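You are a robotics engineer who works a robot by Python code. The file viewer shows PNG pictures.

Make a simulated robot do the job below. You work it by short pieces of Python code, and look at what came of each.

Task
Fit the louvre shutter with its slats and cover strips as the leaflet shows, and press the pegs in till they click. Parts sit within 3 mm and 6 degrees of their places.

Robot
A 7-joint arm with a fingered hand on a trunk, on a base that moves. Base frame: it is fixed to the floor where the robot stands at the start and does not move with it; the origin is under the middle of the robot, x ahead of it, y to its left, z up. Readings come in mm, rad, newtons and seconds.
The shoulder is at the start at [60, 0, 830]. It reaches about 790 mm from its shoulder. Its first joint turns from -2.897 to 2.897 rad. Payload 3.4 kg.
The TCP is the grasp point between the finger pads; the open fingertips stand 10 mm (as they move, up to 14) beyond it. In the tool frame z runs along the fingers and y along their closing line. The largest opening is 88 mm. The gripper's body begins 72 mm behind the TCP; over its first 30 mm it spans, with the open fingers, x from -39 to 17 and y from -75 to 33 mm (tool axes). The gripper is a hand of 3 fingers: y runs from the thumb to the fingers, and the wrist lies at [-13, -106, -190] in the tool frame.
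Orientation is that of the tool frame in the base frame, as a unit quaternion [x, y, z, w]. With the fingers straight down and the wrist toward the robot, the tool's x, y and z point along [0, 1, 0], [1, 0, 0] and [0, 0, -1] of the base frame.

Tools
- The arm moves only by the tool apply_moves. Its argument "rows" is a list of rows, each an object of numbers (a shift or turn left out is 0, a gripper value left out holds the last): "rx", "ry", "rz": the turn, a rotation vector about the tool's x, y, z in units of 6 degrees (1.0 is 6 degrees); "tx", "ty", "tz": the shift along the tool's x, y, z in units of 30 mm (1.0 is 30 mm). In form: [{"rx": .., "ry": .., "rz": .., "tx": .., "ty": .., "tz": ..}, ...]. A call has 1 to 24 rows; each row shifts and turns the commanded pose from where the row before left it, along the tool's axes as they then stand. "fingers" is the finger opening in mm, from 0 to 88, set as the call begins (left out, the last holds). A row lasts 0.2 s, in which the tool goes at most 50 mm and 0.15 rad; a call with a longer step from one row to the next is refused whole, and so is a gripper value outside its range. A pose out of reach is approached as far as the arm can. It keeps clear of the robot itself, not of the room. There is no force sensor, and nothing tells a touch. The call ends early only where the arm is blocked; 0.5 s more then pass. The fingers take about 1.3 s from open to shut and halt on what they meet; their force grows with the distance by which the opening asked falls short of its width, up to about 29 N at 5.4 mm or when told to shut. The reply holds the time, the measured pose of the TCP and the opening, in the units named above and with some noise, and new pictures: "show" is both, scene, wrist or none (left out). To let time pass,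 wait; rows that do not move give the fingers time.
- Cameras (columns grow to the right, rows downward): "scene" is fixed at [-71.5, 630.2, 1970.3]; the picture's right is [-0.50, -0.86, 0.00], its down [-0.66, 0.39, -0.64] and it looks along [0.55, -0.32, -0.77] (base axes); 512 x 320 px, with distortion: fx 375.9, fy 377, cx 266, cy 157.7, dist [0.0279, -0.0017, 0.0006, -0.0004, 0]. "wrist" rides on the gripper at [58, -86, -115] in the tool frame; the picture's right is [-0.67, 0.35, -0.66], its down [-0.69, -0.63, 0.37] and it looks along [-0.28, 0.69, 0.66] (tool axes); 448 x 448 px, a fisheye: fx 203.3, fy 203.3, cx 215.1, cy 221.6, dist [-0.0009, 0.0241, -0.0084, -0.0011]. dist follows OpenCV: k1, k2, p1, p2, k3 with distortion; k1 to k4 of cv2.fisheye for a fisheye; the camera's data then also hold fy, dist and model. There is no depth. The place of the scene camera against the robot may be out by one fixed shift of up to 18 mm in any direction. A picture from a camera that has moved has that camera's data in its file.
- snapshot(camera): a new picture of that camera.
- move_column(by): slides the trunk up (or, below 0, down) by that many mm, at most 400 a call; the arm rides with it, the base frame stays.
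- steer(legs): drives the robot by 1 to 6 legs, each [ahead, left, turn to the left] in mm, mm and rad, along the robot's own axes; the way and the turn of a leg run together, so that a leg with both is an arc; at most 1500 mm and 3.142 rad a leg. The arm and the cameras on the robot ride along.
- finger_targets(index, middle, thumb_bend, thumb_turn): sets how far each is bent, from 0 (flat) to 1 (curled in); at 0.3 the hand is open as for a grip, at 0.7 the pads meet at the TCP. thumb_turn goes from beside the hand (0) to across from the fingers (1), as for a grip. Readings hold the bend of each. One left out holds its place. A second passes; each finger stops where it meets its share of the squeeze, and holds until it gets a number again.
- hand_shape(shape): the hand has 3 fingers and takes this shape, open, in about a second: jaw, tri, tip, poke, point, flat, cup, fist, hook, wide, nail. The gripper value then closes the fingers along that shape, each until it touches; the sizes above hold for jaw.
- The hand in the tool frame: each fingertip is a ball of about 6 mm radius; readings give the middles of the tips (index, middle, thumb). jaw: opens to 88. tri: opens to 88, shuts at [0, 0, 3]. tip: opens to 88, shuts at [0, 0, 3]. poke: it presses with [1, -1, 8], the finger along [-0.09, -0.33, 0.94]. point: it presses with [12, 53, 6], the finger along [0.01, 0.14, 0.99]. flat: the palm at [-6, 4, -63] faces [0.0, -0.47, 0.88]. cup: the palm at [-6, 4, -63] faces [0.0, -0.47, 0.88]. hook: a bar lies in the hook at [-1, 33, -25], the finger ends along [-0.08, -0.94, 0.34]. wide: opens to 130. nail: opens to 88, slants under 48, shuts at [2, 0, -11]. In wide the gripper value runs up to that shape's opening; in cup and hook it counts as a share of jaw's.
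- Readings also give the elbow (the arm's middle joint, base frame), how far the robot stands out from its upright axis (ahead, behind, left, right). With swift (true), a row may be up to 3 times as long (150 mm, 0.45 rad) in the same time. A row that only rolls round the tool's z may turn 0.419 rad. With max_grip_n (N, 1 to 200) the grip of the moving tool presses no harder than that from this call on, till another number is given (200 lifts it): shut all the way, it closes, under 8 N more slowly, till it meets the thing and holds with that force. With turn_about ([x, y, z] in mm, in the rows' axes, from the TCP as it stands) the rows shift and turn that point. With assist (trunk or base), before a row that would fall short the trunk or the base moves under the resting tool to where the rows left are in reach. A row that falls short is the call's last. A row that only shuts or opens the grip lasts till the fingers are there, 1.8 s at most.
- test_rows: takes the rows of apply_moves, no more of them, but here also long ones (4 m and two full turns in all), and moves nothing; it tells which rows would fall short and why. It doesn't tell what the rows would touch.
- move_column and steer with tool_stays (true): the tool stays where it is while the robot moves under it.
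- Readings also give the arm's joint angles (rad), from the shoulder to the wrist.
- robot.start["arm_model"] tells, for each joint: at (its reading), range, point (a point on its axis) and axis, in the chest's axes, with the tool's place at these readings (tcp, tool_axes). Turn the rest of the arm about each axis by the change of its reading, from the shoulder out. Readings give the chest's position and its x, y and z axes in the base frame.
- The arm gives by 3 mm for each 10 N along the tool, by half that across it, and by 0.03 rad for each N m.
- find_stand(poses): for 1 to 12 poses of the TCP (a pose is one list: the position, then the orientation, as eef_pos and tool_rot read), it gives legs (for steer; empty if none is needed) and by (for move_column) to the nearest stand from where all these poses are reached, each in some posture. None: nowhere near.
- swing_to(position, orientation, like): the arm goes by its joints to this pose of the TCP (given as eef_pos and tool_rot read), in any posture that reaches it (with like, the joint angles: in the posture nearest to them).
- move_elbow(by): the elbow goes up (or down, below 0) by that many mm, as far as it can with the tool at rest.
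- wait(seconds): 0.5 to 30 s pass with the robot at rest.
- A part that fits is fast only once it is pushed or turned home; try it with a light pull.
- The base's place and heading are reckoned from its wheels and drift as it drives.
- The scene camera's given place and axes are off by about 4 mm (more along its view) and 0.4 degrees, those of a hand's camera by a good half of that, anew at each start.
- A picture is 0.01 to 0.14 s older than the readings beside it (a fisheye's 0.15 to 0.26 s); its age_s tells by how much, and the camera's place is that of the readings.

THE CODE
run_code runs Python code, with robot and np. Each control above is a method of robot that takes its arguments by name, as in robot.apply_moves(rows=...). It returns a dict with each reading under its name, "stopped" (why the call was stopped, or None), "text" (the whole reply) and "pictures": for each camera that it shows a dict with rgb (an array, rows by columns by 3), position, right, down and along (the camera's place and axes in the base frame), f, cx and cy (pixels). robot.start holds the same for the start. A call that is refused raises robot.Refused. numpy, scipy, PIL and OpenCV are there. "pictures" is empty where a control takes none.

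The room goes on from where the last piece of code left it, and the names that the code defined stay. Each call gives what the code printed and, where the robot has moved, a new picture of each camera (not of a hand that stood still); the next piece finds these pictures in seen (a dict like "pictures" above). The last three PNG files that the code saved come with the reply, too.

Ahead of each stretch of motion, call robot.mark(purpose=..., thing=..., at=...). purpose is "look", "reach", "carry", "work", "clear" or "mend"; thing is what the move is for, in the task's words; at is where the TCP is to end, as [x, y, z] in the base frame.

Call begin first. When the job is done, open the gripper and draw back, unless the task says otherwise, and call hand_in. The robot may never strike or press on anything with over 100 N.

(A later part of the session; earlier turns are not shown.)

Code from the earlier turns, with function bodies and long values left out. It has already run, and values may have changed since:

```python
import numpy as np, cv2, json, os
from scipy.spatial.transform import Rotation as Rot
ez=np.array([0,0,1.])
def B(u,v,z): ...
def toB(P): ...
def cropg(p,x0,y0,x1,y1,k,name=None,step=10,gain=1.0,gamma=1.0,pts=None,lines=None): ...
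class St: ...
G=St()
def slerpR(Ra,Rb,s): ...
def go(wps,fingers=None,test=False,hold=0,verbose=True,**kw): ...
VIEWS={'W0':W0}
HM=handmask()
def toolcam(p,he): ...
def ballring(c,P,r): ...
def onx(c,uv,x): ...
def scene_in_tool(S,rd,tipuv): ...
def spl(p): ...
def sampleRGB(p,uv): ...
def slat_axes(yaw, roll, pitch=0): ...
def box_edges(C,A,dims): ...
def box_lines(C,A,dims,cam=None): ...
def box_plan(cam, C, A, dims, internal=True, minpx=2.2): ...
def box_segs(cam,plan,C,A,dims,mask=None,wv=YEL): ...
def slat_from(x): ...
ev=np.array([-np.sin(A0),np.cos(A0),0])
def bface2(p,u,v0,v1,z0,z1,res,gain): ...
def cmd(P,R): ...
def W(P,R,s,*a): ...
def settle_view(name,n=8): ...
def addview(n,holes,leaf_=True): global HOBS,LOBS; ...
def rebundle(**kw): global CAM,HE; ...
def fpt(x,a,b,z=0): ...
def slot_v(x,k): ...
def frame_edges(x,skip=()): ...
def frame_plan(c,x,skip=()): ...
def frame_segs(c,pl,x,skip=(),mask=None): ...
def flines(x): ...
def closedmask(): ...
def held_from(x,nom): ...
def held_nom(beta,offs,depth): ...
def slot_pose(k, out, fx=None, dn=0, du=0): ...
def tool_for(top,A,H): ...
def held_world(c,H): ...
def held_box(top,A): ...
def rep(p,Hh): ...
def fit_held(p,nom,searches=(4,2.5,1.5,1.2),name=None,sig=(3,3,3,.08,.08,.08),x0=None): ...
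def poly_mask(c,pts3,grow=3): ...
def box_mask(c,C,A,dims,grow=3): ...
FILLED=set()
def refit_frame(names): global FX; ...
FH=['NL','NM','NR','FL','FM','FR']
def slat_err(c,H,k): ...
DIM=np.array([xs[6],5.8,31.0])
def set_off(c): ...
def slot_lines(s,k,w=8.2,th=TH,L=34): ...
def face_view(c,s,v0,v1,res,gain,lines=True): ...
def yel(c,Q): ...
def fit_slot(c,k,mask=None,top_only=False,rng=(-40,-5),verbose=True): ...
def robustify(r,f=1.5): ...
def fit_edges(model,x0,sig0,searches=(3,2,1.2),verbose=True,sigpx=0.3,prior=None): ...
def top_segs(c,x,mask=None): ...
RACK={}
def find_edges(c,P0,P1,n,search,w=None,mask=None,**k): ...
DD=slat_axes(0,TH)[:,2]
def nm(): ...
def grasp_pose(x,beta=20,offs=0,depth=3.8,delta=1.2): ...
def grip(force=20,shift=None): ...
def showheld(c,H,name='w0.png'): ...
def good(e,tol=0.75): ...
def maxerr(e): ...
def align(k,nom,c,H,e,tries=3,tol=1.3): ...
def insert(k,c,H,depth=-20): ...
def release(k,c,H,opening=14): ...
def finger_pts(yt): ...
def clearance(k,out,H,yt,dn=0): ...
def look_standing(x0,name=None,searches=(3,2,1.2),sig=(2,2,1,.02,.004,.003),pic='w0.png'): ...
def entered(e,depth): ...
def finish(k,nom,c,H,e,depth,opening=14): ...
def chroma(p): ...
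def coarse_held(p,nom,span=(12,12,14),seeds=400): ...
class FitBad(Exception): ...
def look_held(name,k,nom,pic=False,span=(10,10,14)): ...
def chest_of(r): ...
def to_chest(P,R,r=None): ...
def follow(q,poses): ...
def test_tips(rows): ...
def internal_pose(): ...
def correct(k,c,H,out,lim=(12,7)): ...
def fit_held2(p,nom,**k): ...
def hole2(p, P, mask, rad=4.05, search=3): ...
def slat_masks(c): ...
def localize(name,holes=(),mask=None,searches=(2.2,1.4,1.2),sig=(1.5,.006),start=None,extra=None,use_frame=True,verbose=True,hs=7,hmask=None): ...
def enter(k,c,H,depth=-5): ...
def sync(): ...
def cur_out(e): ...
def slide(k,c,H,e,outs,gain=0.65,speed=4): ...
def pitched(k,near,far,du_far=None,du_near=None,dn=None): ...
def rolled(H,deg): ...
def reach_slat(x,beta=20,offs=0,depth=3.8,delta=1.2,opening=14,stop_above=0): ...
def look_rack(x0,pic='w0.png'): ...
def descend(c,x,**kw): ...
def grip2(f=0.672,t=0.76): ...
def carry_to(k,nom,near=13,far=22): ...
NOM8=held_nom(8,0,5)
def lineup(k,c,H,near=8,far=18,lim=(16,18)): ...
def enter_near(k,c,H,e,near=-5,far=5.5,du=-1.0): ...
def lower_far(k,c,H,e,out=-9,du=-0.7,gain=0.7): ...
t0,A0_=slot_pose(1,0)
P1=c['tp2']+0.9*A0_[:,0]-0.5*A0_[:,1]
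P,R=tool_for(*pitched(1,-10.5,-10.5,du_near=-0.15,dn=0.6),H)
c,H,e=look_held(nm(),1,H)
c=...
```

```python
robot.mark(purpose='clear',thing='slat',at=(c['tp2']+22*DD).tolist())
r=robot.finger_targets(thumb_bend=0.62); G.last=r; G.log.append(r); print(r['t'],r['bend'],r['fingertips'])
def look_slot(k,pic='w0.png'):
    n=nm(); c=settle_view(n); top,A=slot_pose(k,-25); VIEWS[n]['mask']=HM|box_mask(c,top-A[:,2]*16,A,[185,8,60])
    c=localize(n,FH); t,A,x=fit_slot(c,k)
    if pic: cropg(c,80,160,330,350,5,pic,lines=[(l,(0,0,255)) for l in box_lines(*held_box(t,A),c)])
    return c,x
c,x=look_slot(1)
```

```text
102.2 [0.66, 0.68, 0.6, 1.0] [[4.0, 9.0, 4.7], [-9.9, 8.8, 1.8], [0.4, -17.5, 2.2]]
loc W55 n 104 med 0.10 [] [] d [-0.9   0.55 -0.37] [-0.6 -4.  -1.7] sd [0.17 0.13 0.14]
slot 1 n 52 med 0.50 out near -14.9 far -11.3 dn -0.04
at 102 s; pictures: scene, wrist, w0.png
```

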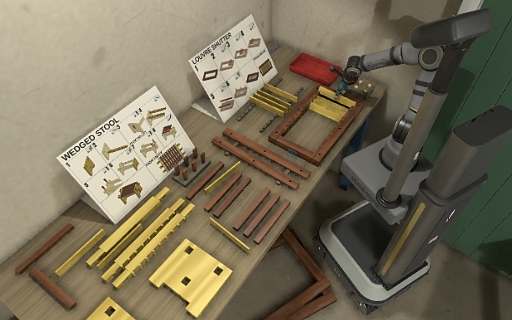

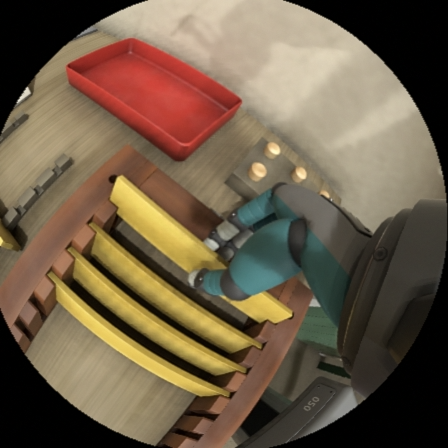

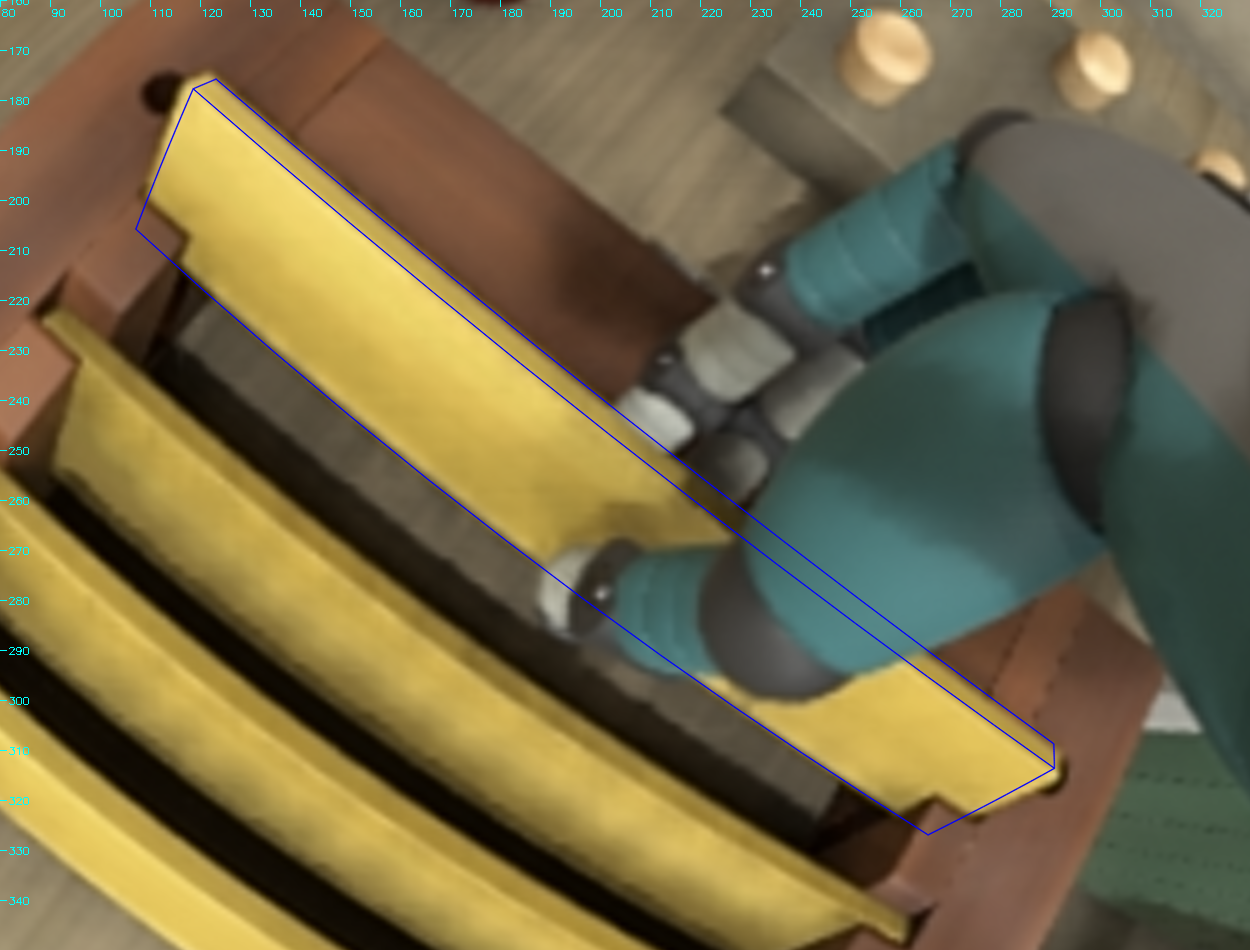

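```python
sync(); 
go([(G.cp+4*DD-0.5*ev,G.cR,3),(G.cp+16*DD-2*ev,G.cR,6)],fingers=14,hold=3)
c,x=look_slot(1)
```

```text
t=103.7 pos=[ 875.7 -321.1  860.5] B=[ 665.4 -653.6  860.5] w=13.6 q=[1.211, 0.436, 1.339, 2.115, 2.204, -0.794, -1.269] elbow=[544.4, -407.3, 1213.3] stop=None err [ 0.5 -0.6 -0.1] [-0.001  0.001 -0.004]
loc W56 n 99 med 0.10 [] [] d [-0.71  0.34  0.5 ] [-0.4 -1.1 -0.4] sd [0.21 0.16 0.17]
slot 1 n 62 med 0.41 out near -35.6 far -34.3 dn 0.04
at 104 s; pictures: scene, wrist, w0.png
```

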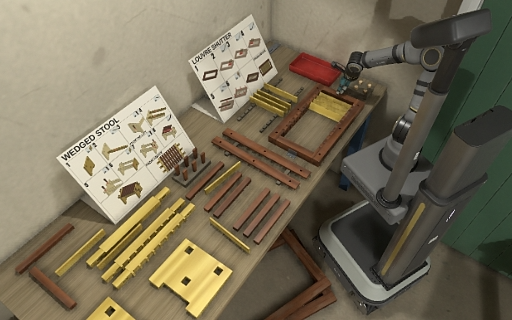

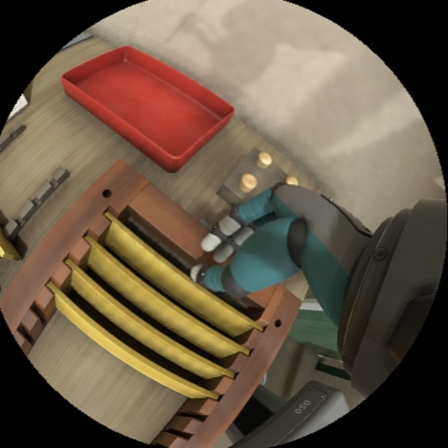

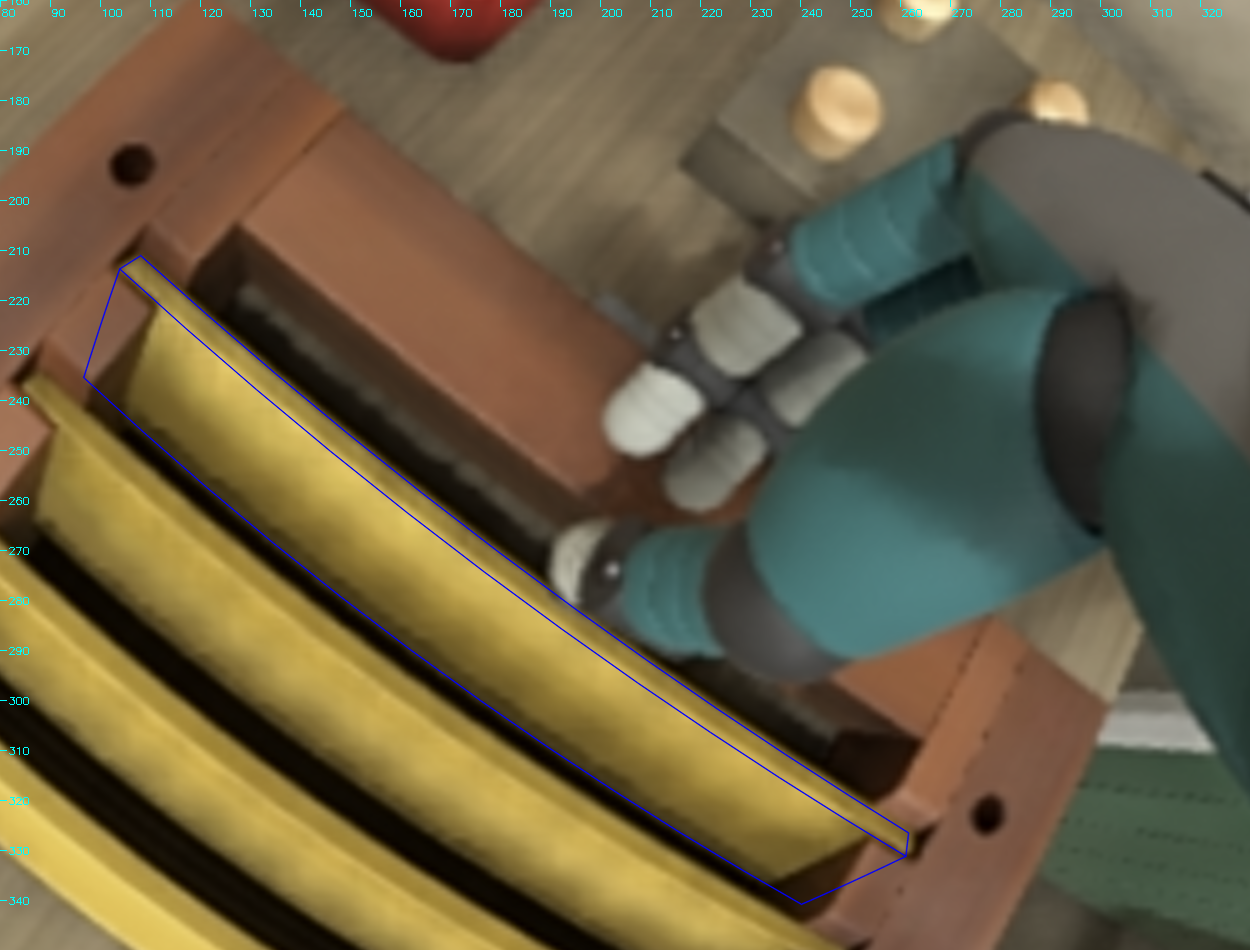

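```python
FILLED.add(1)
import linecache
ks=[k for k in linecache.cache.keys() if not k.startswith('/')]
print(len(ks),ks[-20:])
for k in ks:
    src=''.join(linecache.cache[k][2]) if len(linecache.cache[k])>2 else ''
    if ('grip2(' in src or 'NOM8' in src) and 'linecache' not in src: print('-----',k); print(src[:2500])
print(RACK)
```

```text
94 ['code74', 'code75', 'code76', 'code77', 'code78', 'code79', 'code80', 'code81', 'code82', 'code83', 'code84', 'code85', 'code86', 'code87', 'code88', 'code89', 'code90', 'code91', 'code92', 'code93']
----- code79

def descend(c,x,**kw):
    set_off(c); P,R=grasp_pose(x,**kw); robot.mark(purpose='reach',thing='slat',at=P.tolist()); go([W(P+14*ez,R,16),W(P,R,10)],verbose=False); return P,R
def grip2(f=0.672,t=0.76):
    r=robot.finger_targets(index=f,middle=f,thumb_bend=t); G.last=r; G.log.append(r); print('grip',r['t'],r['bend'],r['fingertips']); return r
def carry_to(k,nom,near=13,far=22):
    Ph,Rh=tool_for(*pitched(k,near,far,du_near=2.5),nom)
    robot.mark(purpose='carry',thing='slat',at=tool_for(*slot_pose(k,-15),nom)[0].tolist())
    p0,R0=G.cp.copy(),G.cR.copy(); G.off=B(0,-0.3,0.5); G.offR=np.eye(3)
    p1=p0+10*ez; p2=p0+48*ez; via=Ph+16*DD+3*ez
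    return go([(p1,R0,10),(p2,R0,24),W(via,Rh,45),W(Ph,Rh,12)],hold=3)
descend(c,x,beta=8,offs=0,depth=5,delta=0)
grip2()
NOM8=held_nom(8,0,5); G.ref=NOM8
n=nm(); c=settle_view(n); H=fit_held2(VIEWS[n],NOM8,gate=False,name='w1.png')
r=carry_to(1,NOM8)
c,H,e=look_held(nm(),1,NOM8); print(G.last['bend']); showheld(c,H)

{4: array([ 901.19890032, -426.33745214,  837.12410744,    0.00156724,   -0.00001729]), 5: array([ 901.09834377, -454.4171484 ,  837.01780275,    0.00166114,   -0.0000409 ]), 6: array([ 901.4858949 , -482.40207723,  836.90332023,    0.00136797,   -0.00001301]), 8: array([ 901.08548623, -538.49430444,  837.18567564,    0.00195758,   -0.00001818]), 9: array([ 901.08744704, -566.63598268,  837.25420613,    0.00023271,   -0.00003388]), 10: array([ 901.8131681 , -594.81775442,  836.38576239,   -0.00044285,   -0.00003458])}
at 104 s; pictures: none, as the robot has not moved
```

```python
HNOM=fit_held2(VIEWS['W50'],H,ref=NOM8)
def pick_rack(x,beta=8,depth=5,delta=0,opening=14):
    P,R=grasp_pose(x,beta,0,depth,delta)
    robot.mark(purpose='reach',thing='slat',at=P.tolist())
    sync(); G.off=B(-0.2,-0.1,0.3); G.offR=np.eye(3)
    p0,R0=G.cp.copy(),G.cR.copy(); p2=p0+(P-p0)*0.10+0*ez; p2[2]=884; p3=P+50*ez-(P-p0)*[.08,.08,0]
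    wp=[(p2,slerpR(R0,R,0.10),26),(p3,R,45),W(P+22*ez,R,22),W(P,R,11)]
    kw={} if abs(G.last['width']-opening)<2.5 else dict(fingers=opening)
    r=go(wp,hold=1,max_grip_n=10,**kw); assert not G.bad
    return P,R
P,R=pick_rack(RACK[8])
c,x=look_rack(RACK[8],pic='w1.png'); print(toB(c['tp']-P))
```

```text
held n 129 med 0.09 p90 0.20 tcp in slat [-2.03  3.81 -7.26] roll,pitch,yaw [13.88  2.65 -4.66]
t=106.6 pos=[1044.9 -119.4  831.3] B=[ 902.7 -539.6  831.3] w=13.6 q=[-0.246, 1.232, 0.784, 0.682, 1.742, -1.499, -1.164] elbow=[716.9, -224.3, 1045.4] stop=None err [ 1.4 -1.2 -0.6] [-0.003  0.001  0.001]
n 59 med|r| 0.09 x [ 902.203 -538.471  836.307    0.001] sd [0.101 0.097 0.144 0.001]
shift [ 1.118  0.024 -0.878 -0.001]
[ 2.09206743 -1.39232935 -1.71465398]
at 107 s; pictures: scene, wrist, w1.png
```

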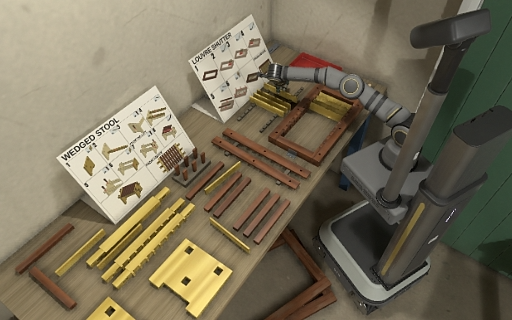

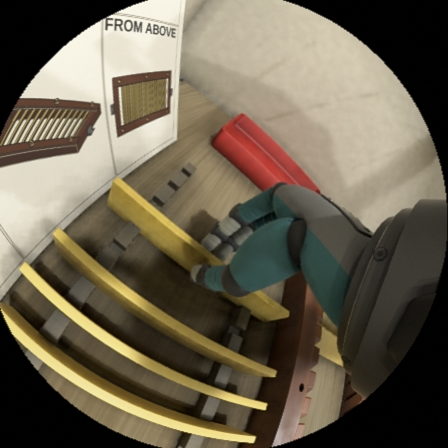

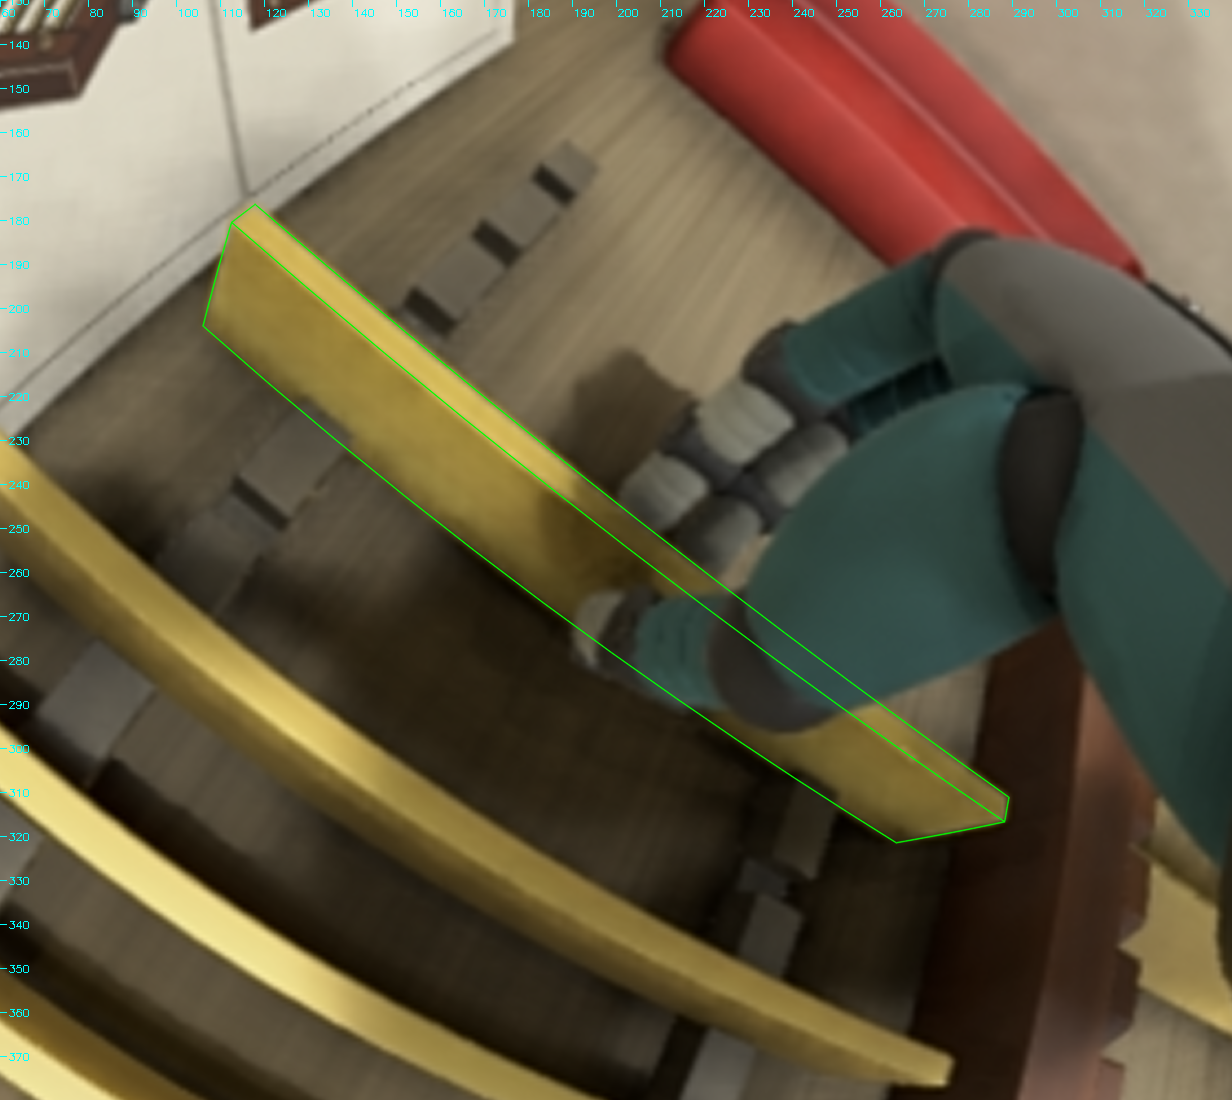

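```python
def carry_to(k,nom,near=9,far=19):
    Ph,Rh=tool_for(*pitched(k,near,far,du_near=2.5),nom)
    robot.mark(purpose='carry',thing='slat',at=tool_for(*slot_pose(k,-15),nom)[0].tolist())
    p0,R0=G.cp.copy(),G.cR.copy(); G.off=B(-0.3,0.2,0.3); G.offR=np.eye(3)
    p1=p0+10*ez; p2=p0+48*ez; via=Ph+16*DD+4*ez
    return go([(p1,R0,10),(p2,R0,24),W(via,Rh,45),W(Ph,Rh,11)],hold=3)
r=grip2()
t=np.array(r['fingertips']); assert 10<0.5*(t[0,1]+t[1,1])-t[2,1]<17
r=carry_to(8,HNOM)
c,H,e=look_held(nm(),8,HNOM); print(G.last['bend']); showheld(c,H)
```

```text
grip 107.8 [0.65, 0.66, 0.73, 1.0] [[5.1, 9.5, 3.4], [-9.3, 9.8, 3.2], [1.1, -2.1, 1.3]]
t=110.7 pos=[ 801.9 -150.4  870. ] B=[ 668.6 -467.6  870. ] w=0.2 q=[0.948, 0.365, 1.621, 2.236, 2.246, -0.948, -0.733] elbow=[553.9, -359.6, 1224.2] stop=None err [2.3 0.3 2.2] [ 0.001 -0.    -0.   ]
held n 132 med 0.10 p90 0.20 tcp in slat [-0.3   4.09 -7.45] roll,pitch,yaw [18.08  1.53 -3.22]
loc W58 n 248 med 0.19 ['NL', 'FR'] [-0.04 -0.1  -0.08  0.13] d [-0.67 -0.56 -0.62] [ 0.1 -1.1 -1.5] sd [0.11 0.09 0.07]
lower edge (du,dn,out): near [ 3.43 -1.01  8.65] far [ 2.89  3.96 21.77] roll,pitch,yaw [ 4.24 -4.09  1.72]
tips [[6.1, 11.4, 4.1], [-9.3, 9.8, 3.2], [0.7, -2.1, -0.3]]
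[0.64, 0.66, 0.73, 1.0]
at 111 s; pictures: scene, wrist, w0.png
```

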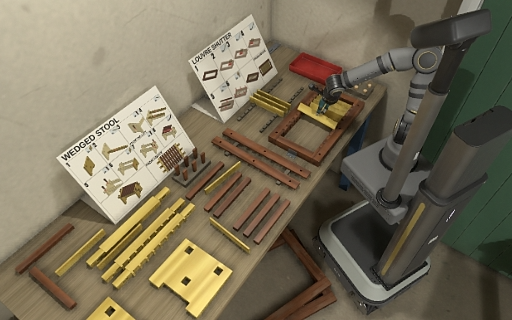

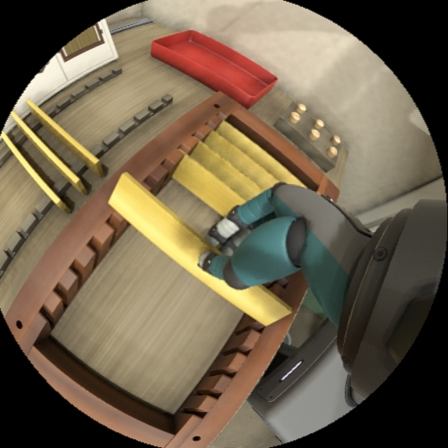

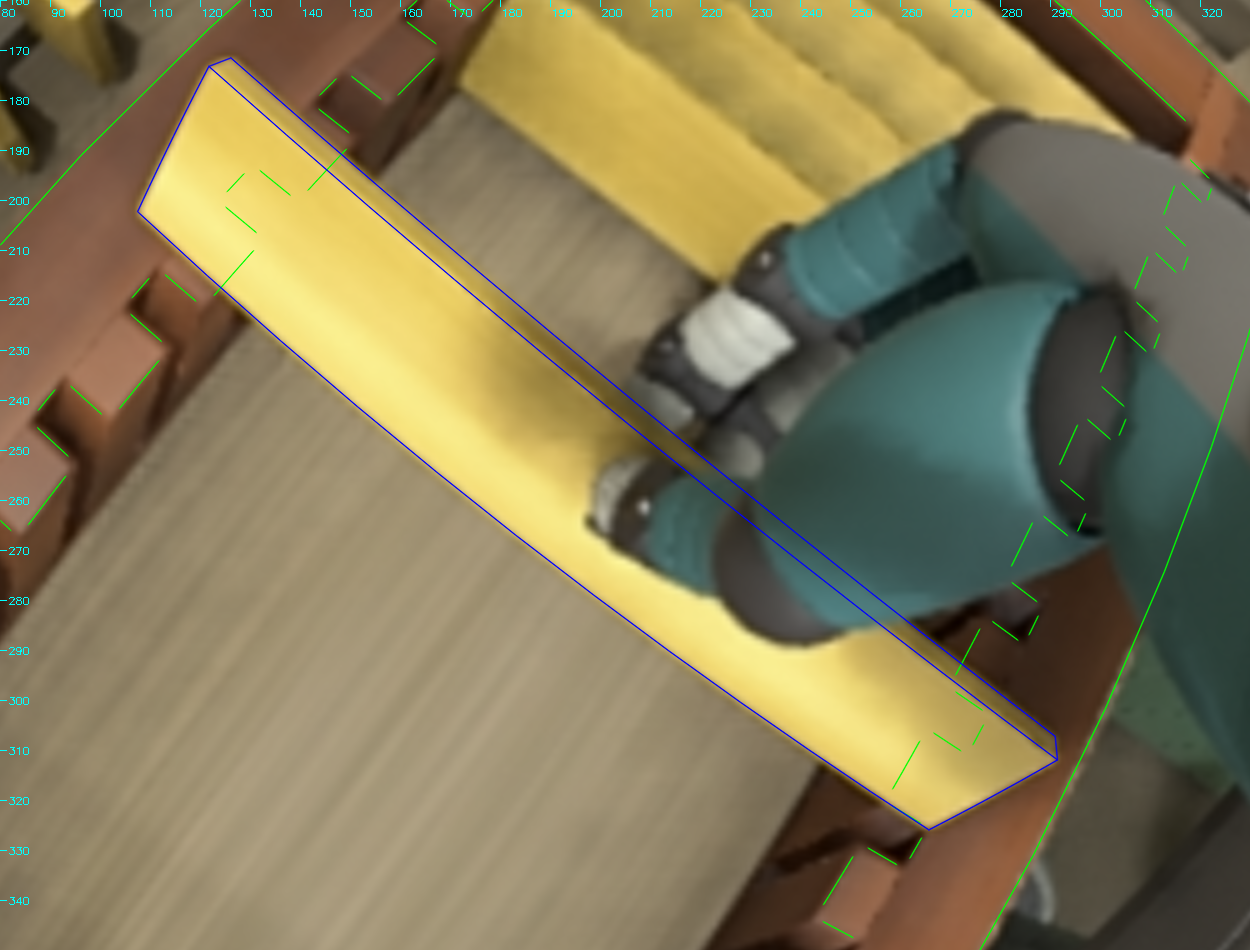

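```python
def enter_near(k,c,H,e,near=-6,far=5.5,du=-0.2,lim=(16,7)):
    sync(); set_off(c); n0=e[0]['near'][2]; n1=min(n0-2.5,4.5)
    P1,R1=tool_for(*pitched(k,n1,n1+11.5,du_near=2.5),H)
    P2,R2=tool_for(*pitched(k,near,far+0.5,du_near=2.0),H)
    P3,R3=tool_for(*pitched(k,near,far,du_near=du),H)
    a=np.degrees(np.linalg.norm(Rot.from_matrix(R1@c['tR2'].T).as_rotvec()))
    if np.linalg.norm(P1-c['tp2'])>lim[0] or a>lim[1]: raise FitBad('too large')
    go([W(P1,R1,4,0.035),W(P2,R2,3.5,0.03),W(P3,R3,2,0.03)],hold=3,verbose=False)
    return look_held(nm(),k,H)
c,H,e=enter_near(8,c,H,e); showheld(c,H)
```

```text
held n 132 med 0.10 p90 0.20 tcp in slat [-0.49  3.88 -7.9 ] roll,pitch,yaw [18.84  0.94 -4.39]
loc W59 n 227 med 0.11 ['NM', 'FR'] [ 0.07 -0.15  0.04  0.13] d [-0.44  0.71 -0.04] [ 0.   0.1 -1.3] sd [0.08 0.08 0.06]
lower edge (du,dn,out): near [-0.03  0.8  -6.88] far [-0.53 -1.82  6.4 ] roll,pitch,yaw [ 0.74 -4.2  -0.8 ]
tips [[6.1, 11.4, 4.1], [-9.3, 9.8, 3.2], [0.7, -2.1, -0.3]]
at 113 s; pictures: scene, wrist, w0.png
```

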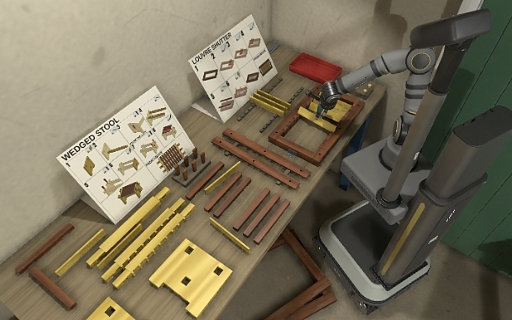

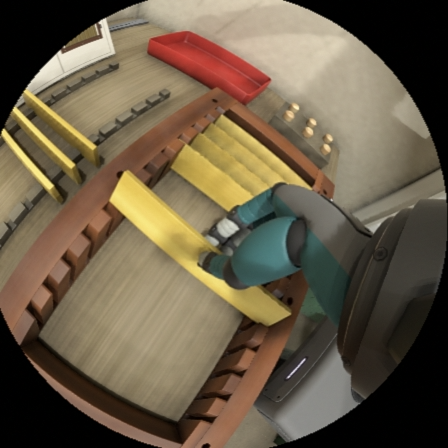

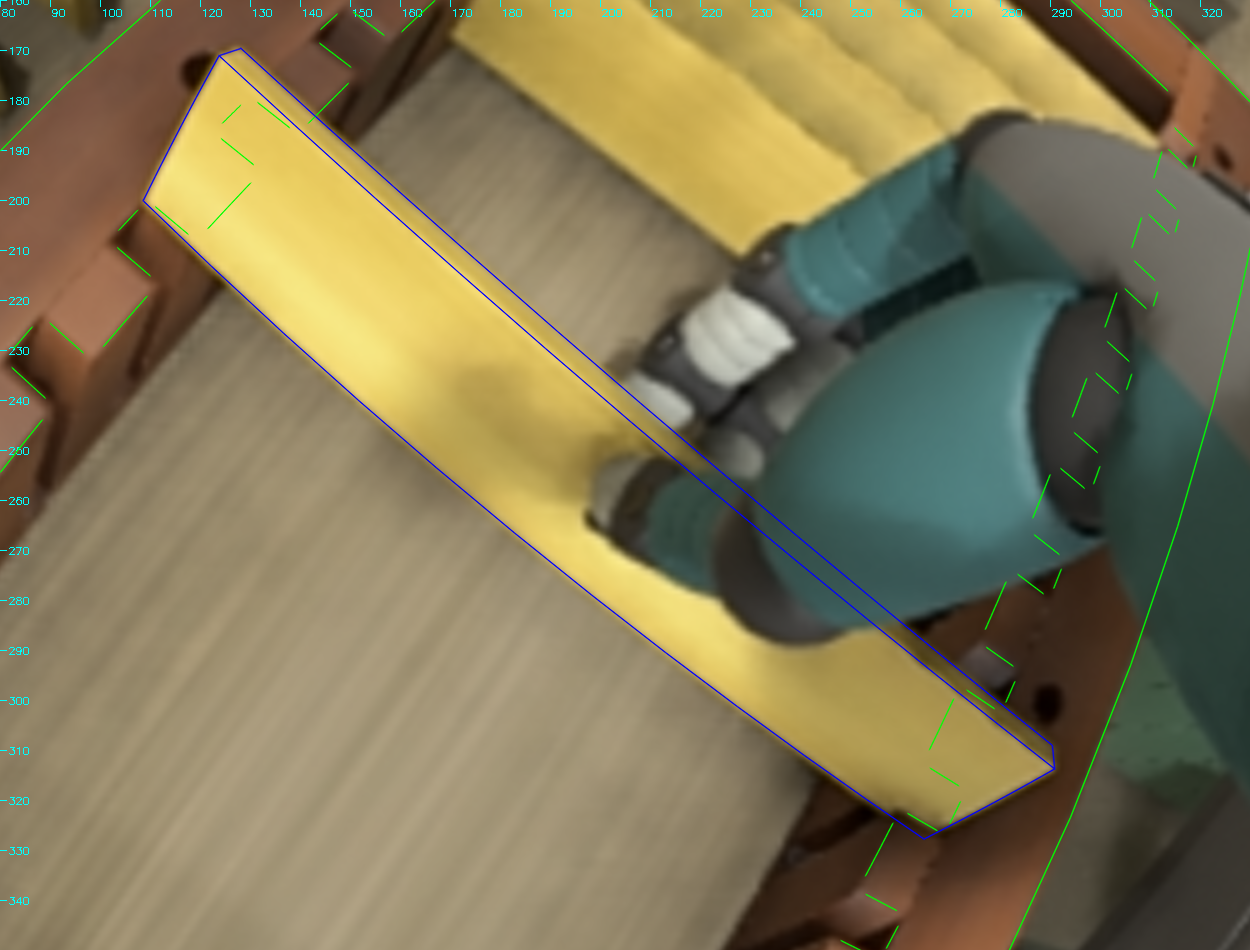

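```python
def lower_far(k,c,H,e,out=-15,du=-0.3,du2=0.0,gain=0.8):
    sync(); set_off(c); o=e[0]; n0,f0=o['near'][2],o['far'][2]
    P0,R0=tool_for(*pitched(k,n0,f0,du_near=du),H)
    dP=(1-gain)*(c['tp2']-P0); dR=slerpR(np.eye(3),c['tR2']@R0.T,1-gain)
    if np.linalg.norm(c['tp2']-P0)>3.5 or np.linalg.norm(Rot.from_matrix(c['tR2']@R0.T).as_rotvec())>0.05: raise FitBad('too large')
    wp=[]
    for n_,f_,d_,s in((n0,f0-1.5,du,1.5),(n0-0.5,-5,du,2),(out,out,du2,3)):
        P,R=tool_for(*pitched(k,n_,f_,du_near=d_),H); wp.append(W(P+dP,dR@R,s,0.02))
    go(wp,hold=3,verbose=False)
    return look_held(nm(),k,H)
c,H,e=lower_far(8,c,H,e,out=-15); showheld(c,H)
```

```text
held n 123 med 0.10 p90 0.20 tcp in slat [-0.71  4.12 -8.55] roll,pitch,yaw [22.57  3.07 -4.1 ]
loc W60 n 228 med 0.10 ['NM', 'NR', 'FM', 'FR'] [ 0.06 -0.31  0.04 -0.   -0.    0.07  0.09  0.14] d [-0.25 -0.01  0.03] [-0.1  0.3 -1. ] sd [0.06 0.05 0.05]
lower edge (du,dn,out): near [ -0.46   1.69 -11.51] far [ -0.57   0.89 -17.96] roll,pitch,yaw [ 3.89  2.03 -0.32]
tips [[6.0, 12.2, 4.0], [-9.2, 10.2, 4.0], [0.7, -2.1, -0.3]]
at 115 s; pictures: scene, wrist, w0.png
```

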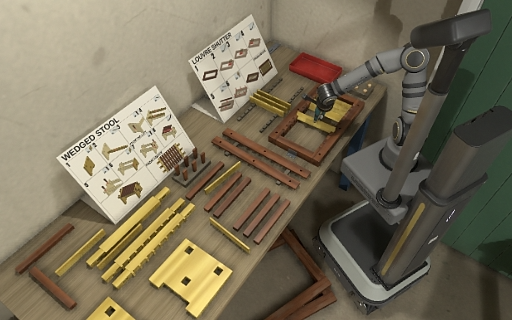

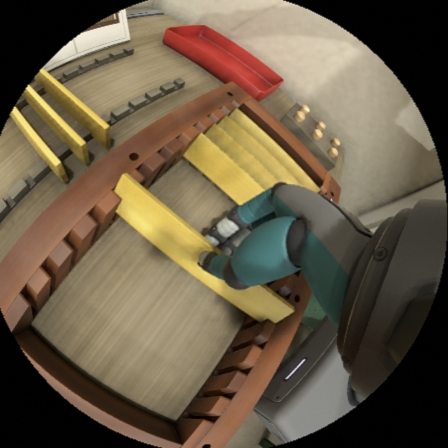

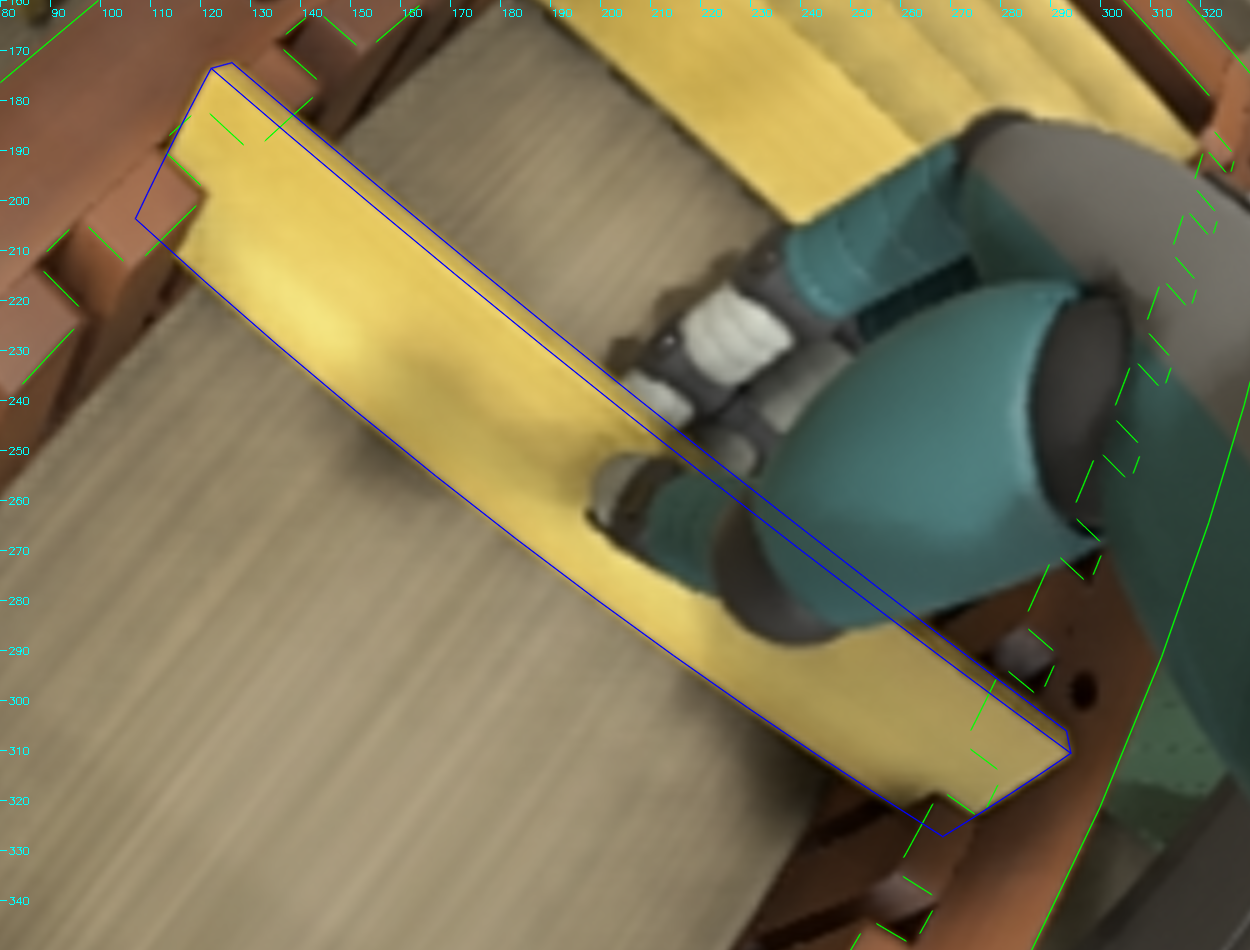

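```python
def level(k,c,H,e,gain=0.65,deeper=0.5):
    sync(); set_off(c); o=cur_out(e)-deeper
    P,R=tool_for(*pitched(k,o,o,du_near=0.0,dn=0.0),H)
    P=c['tp2']+gain*(P-c['tp2']); R=slerpR(c['tR2'],R,gain); print('move',toB(P-c['tp2']).round(2))
    if np.linalg.norm(P-c['tp2'])>4 or np.linalg.norm(Rot.from_matrix(R@c['tR2'].T).as_rotvec())>0.09: raise FitBad('too large')
    go([W(P,R,1.5,0.025)],hold=3,verbose=False)
    return look_held(nm(),k,H)
def let_go(k,c):
    robot.mark(purpose='clear',thing='slat',at=(c['tp2']+16*DD).tolist())
    go([(G.cp,G.cR,3),(G.cp+1*DD,G.cR,1),(G.cp+16*DD,G.cR,7)],fingers=14,hold=3,verbose=False)
    c,x=look_slot(k)
    if max(x[:2])<-32.5: FILLED.add(k)
    return c,x
c,H,e=level(8,c,H,e); showheld(c,H,'w1.png')
if abs(e[0]['near'][2]-e[0]['far'][2])<4: c,x=let_go(8,c)
```

```text
move [-0.2  0.4 -0.3]
held n 123 med 0.10 p90 0.20 tcp in slat [-0.81  4.01 -8.52] roll,pitch,yaw [25.62  3.63 -4.17]
loc W61 n 222 med 0.12 ['NM', 'FM', 'FR'] [ 0.14 -0.19 -0.01  0.1   0.05 -0.  ] d [-0.49  0.44 -0.12] [-1.2  1.  -1.4] sd [0.07 0.05 0.05]
lower edge (du,dn,out): near [ -0.49   1.83 -12.33] far [ -0.58   0.86 -17.89] roll,pitch,yaw [ 4.14  1.75 -0.37]
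tips [[6.0, 12.2, 4.0], [-9.2, 10.2, 4.0], [2.1, -2.2, -0.1]]
at 116 s; pictures: scene, wrist, w1.png
```

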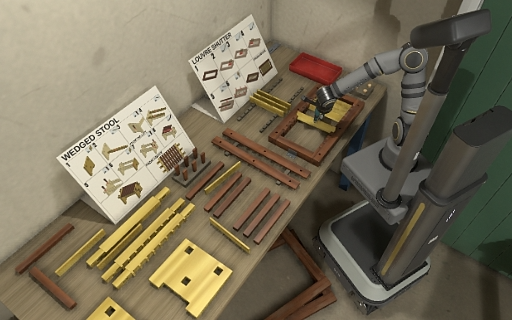

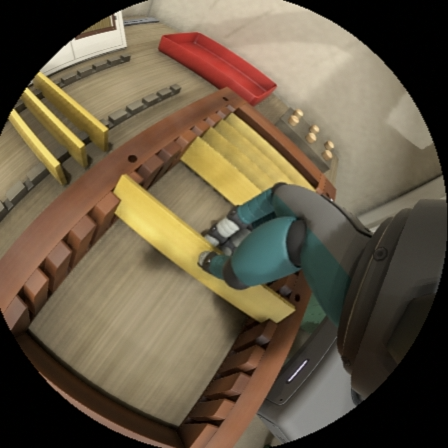

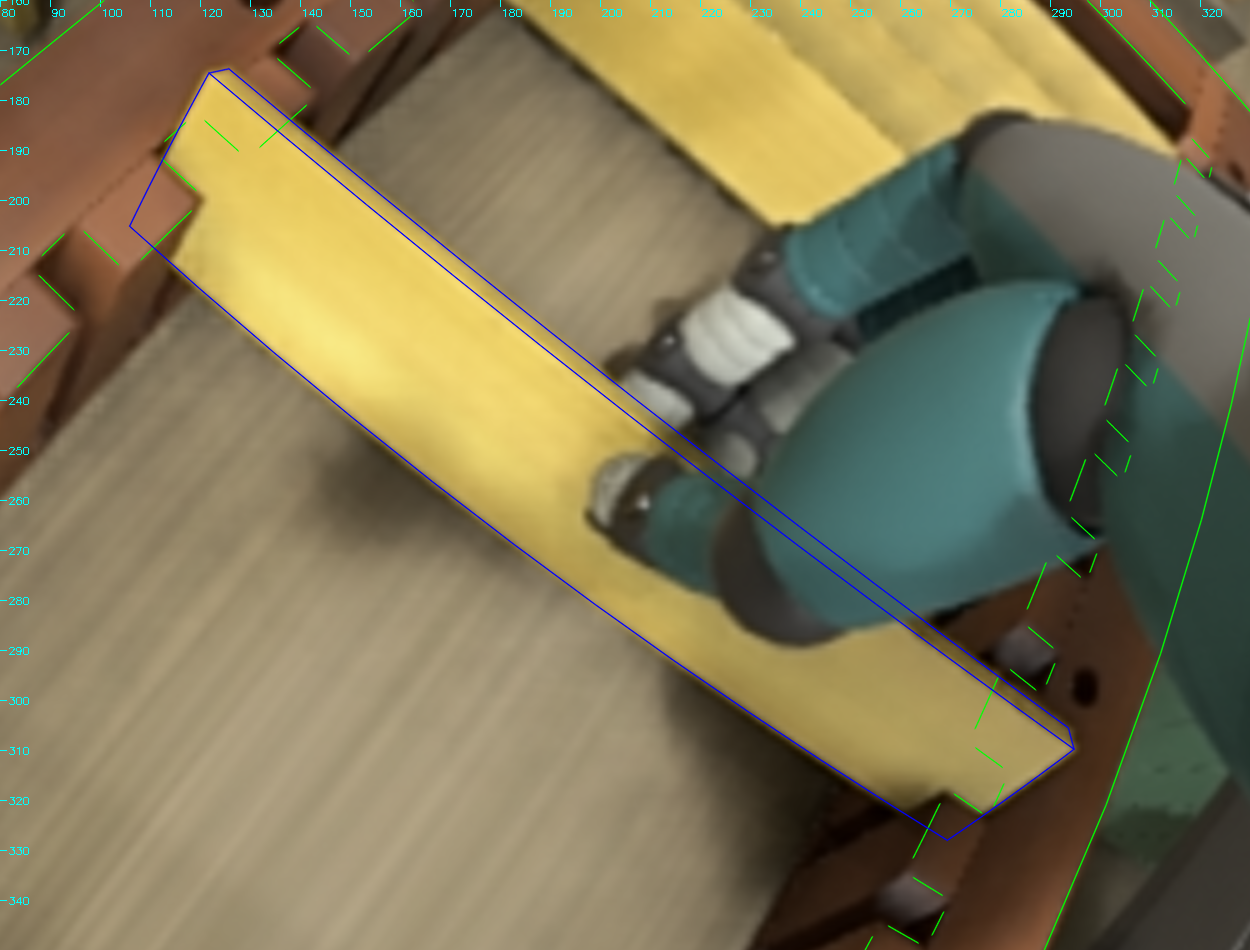

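```python
c,x=let_go(8,c); print(FILLED)
```

```text
loc W62 n 200 med 0.10 ['NM', 'FM', 'FR'] [ 0.16 -0.06 -0.02  0.    0.05  0.1 ] d [-0.24  0.42 -0.56] [-0.1 -0.4 -1.8] sd [0.08 0.06 0.06]
slot 8 n 61 med 0.31 out near -35.4 far -35.0 dn 0.04
{1, 2, 3, 4, 8}
at 118 s; pictures: scene, wrist, w0.png
```

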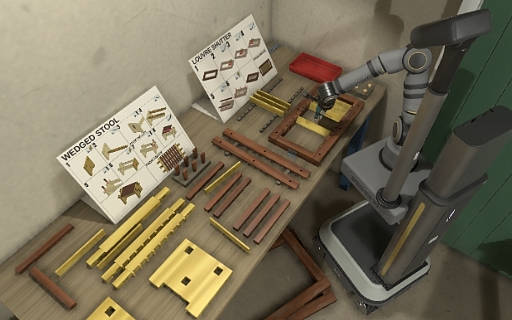

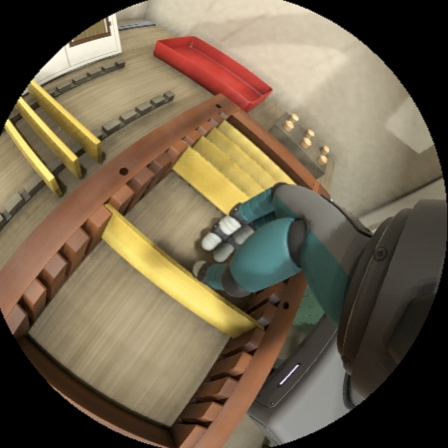

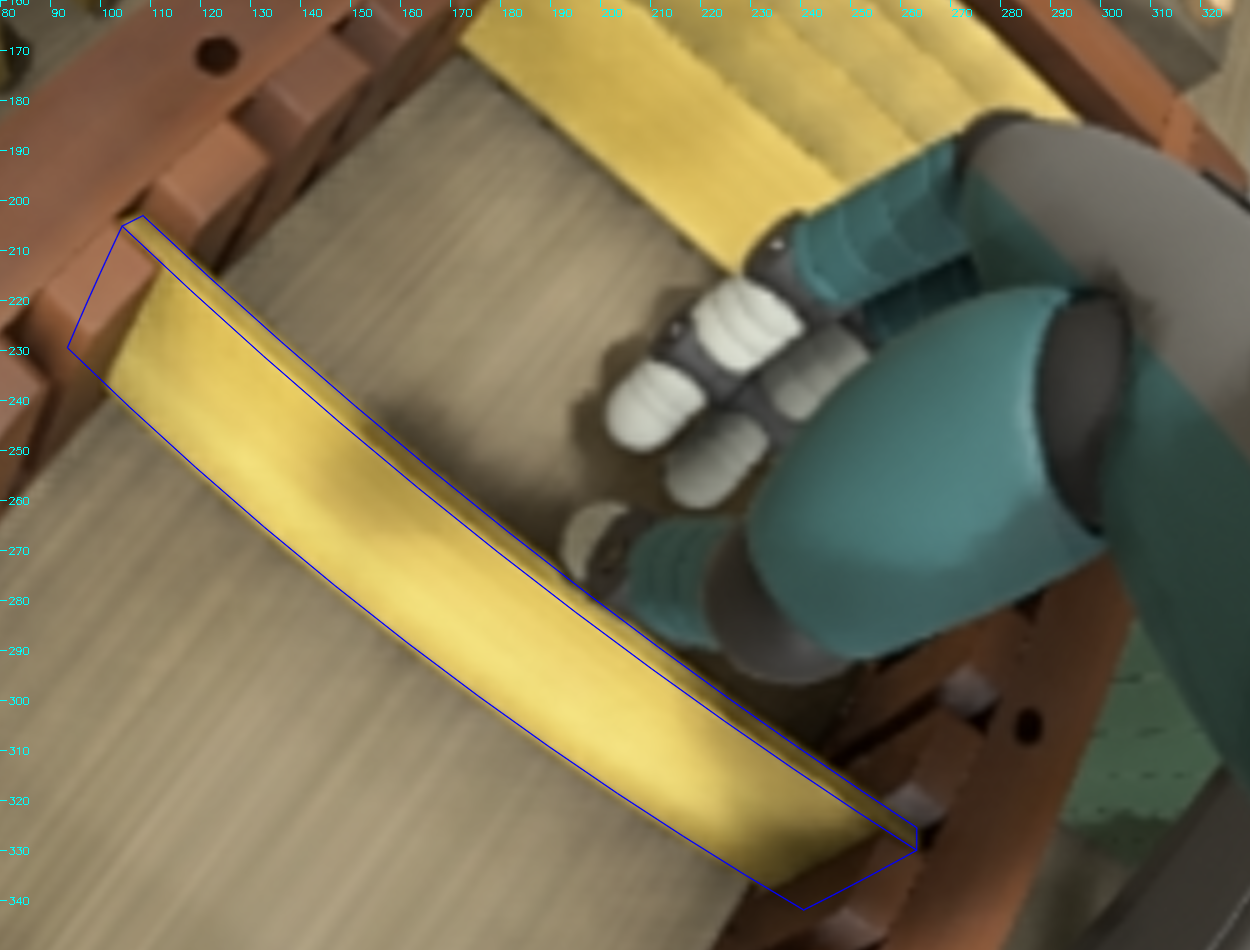

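```python
def nomH(roll,pitch,yaw,tcp,ref=None):
    ref=ref or NOM8; A=ref[1]@Rot.from_rotvec(np.radians([roll,pitch,yaw])).as_matrix(); return -A@np.array(tcp,float),A
HN2=nomH(11,2,-4,[-0.8,2.0,-7.0])
P,R=pick_rack(RACK[6],delta=0.8)
c,x=look_rack(RACK[6],pic=None); d=toB(c['tp'])-x[:3]; print('tcp - slat top',d)
assert abs(d[0])<4 and -4<d[1]<0.5 and -8<d[2]<-3.5
r=grip2(0.688,0.76)
t=np.array(r['fingertips']); assert 10<0.5*(t[0,1]+t[1,1])-t[2,1]<17
r=carry_to(7,HN2)
c,H,e=look_held(nm(),7,HN2); print(G.last['bend']); showheld(c,H)
```

```text
t=120.1 pos=[1021.1  -68.1  831.5] B=[ 902.2 -483.   831.5] w=15.2 q=[-0.386, 1.278, 0.784, 0.571, 1.745, -1.571, -1.138] elbow=[699.7, -191.8, 1033.3] stop=None err [ 0.5  0.1 -0.1] [ 0.001  0.    -0.   ]
n 44 med|r| 0.22 x [ 902.788 -482.717  834.483   -0.013] sd [0.112 0.108 0.162 0.001]
shift [ 1.302 -0.315 -2.421 -0.015]
tcp - slat top [-0.93137774 -0.93779877 -2.30425266]
Traceback (most recent call last):
  File "code101", line 6, in <module>
    assert abs(d[0])<4 and -4<d[1]<0.5 and -8<d[2]<-3.5
           ^^^^^^^^^^^^^^^^^^^^^^^^^^^^^^^^^^^^^^^^^^^^
AssertionError
at 120 s; pictures: scene, wrist
```

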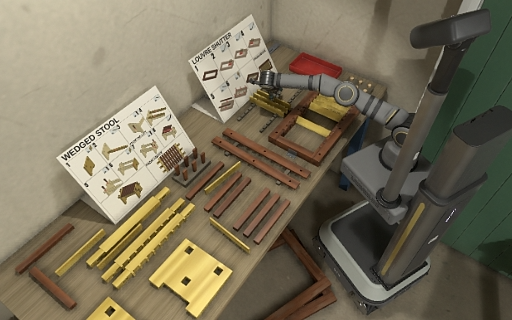

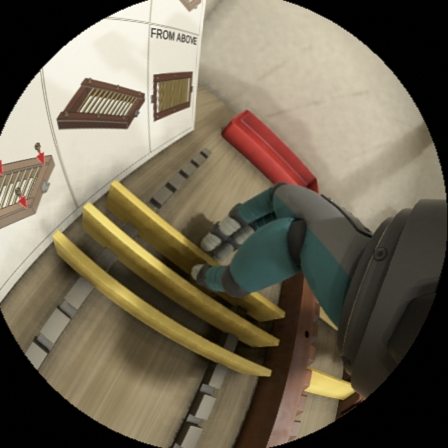

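```python
L=[(l,(0,0,255)) for l in box_lines(*slat_from(np.r_[x,0,0,DIM]),c)]
for j in (4,5,6): L+=box_lines(*slat_from(np.r_[RACK[j][:4],0,0,DIM]),c)
cropg(c,40,150,320,390,4.4,'w1.png',lines=L); print(G.last['fingertips'])
```

```text
[[4.6, 12.7, 3.4], [-8.9, 12.8, 2.8], [-0.6, -12.9, 2.1]]
at 120 s; pictures: w1.png
```

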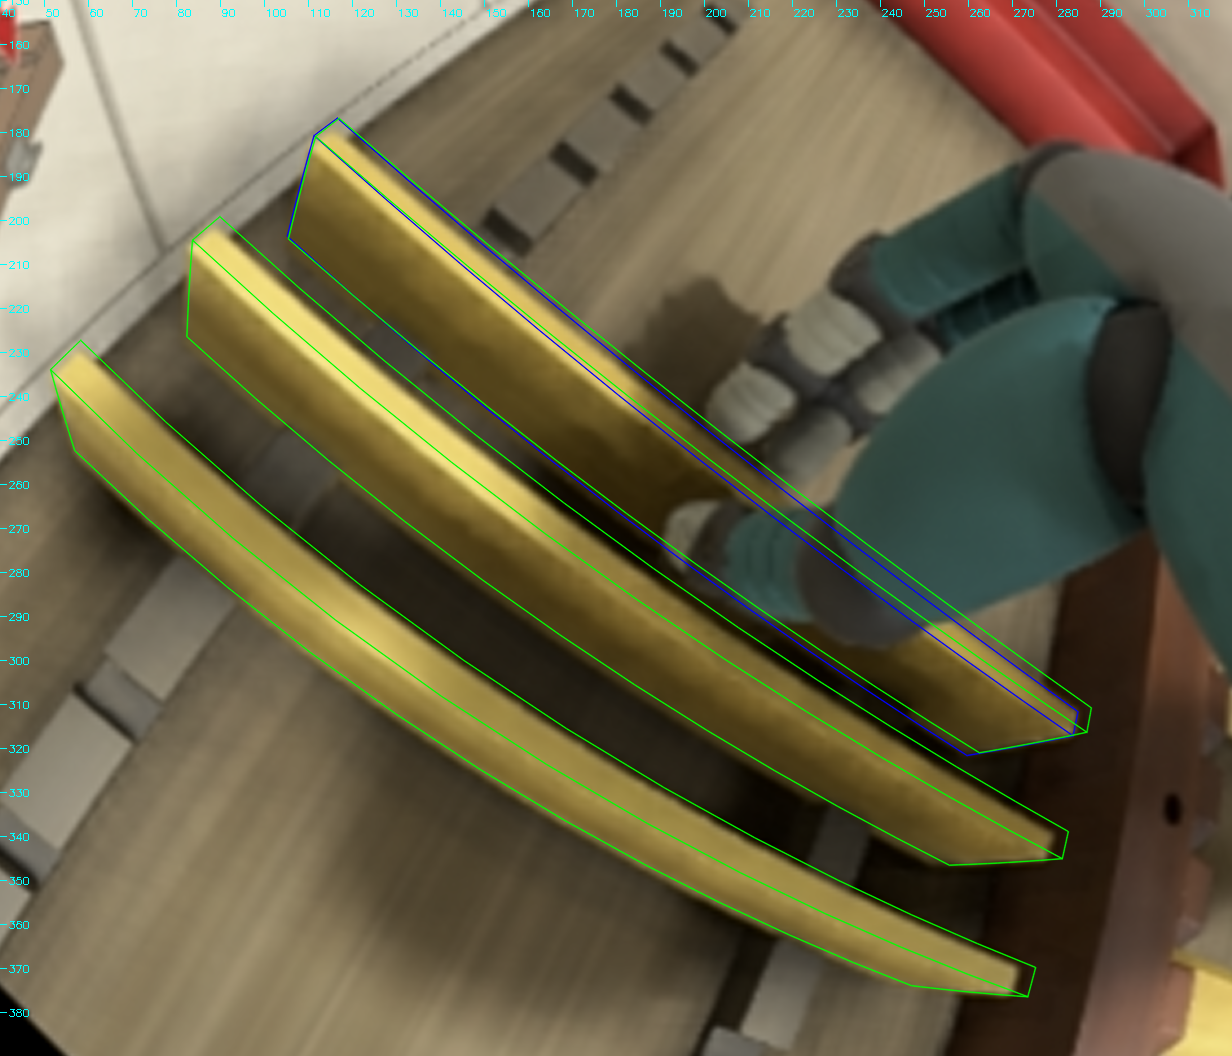

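```python
c,x=look_rack(RACK[6],pic=None); d=toB(c['tp'])-x[:3]; print('tcp - slat top',d)
L=[(l,(0,0,255)) for l in box_lines(*slat_from(np.r_[x,0,0,DIM]),c)]
for j in (4,5,6): L+=box_lines(*slat_from(np.r_[RACK[j][:4],0,0,DIM]),c)
cropg(c,40,150,320,390,4.4,'w1.png',lines=L)
```

```text
n 44 med|r| 0.20 x [ 902.743 -482.701  834.437   -0.013] sd [0.108 0.106 0.161 0.001]
shift [ 1.257 -0.299 -2.466 -0.014]
tcp - slat top [-0.88598582 -0.95375696 -2.25889954]
at 120 s; pictures: w1.png
```

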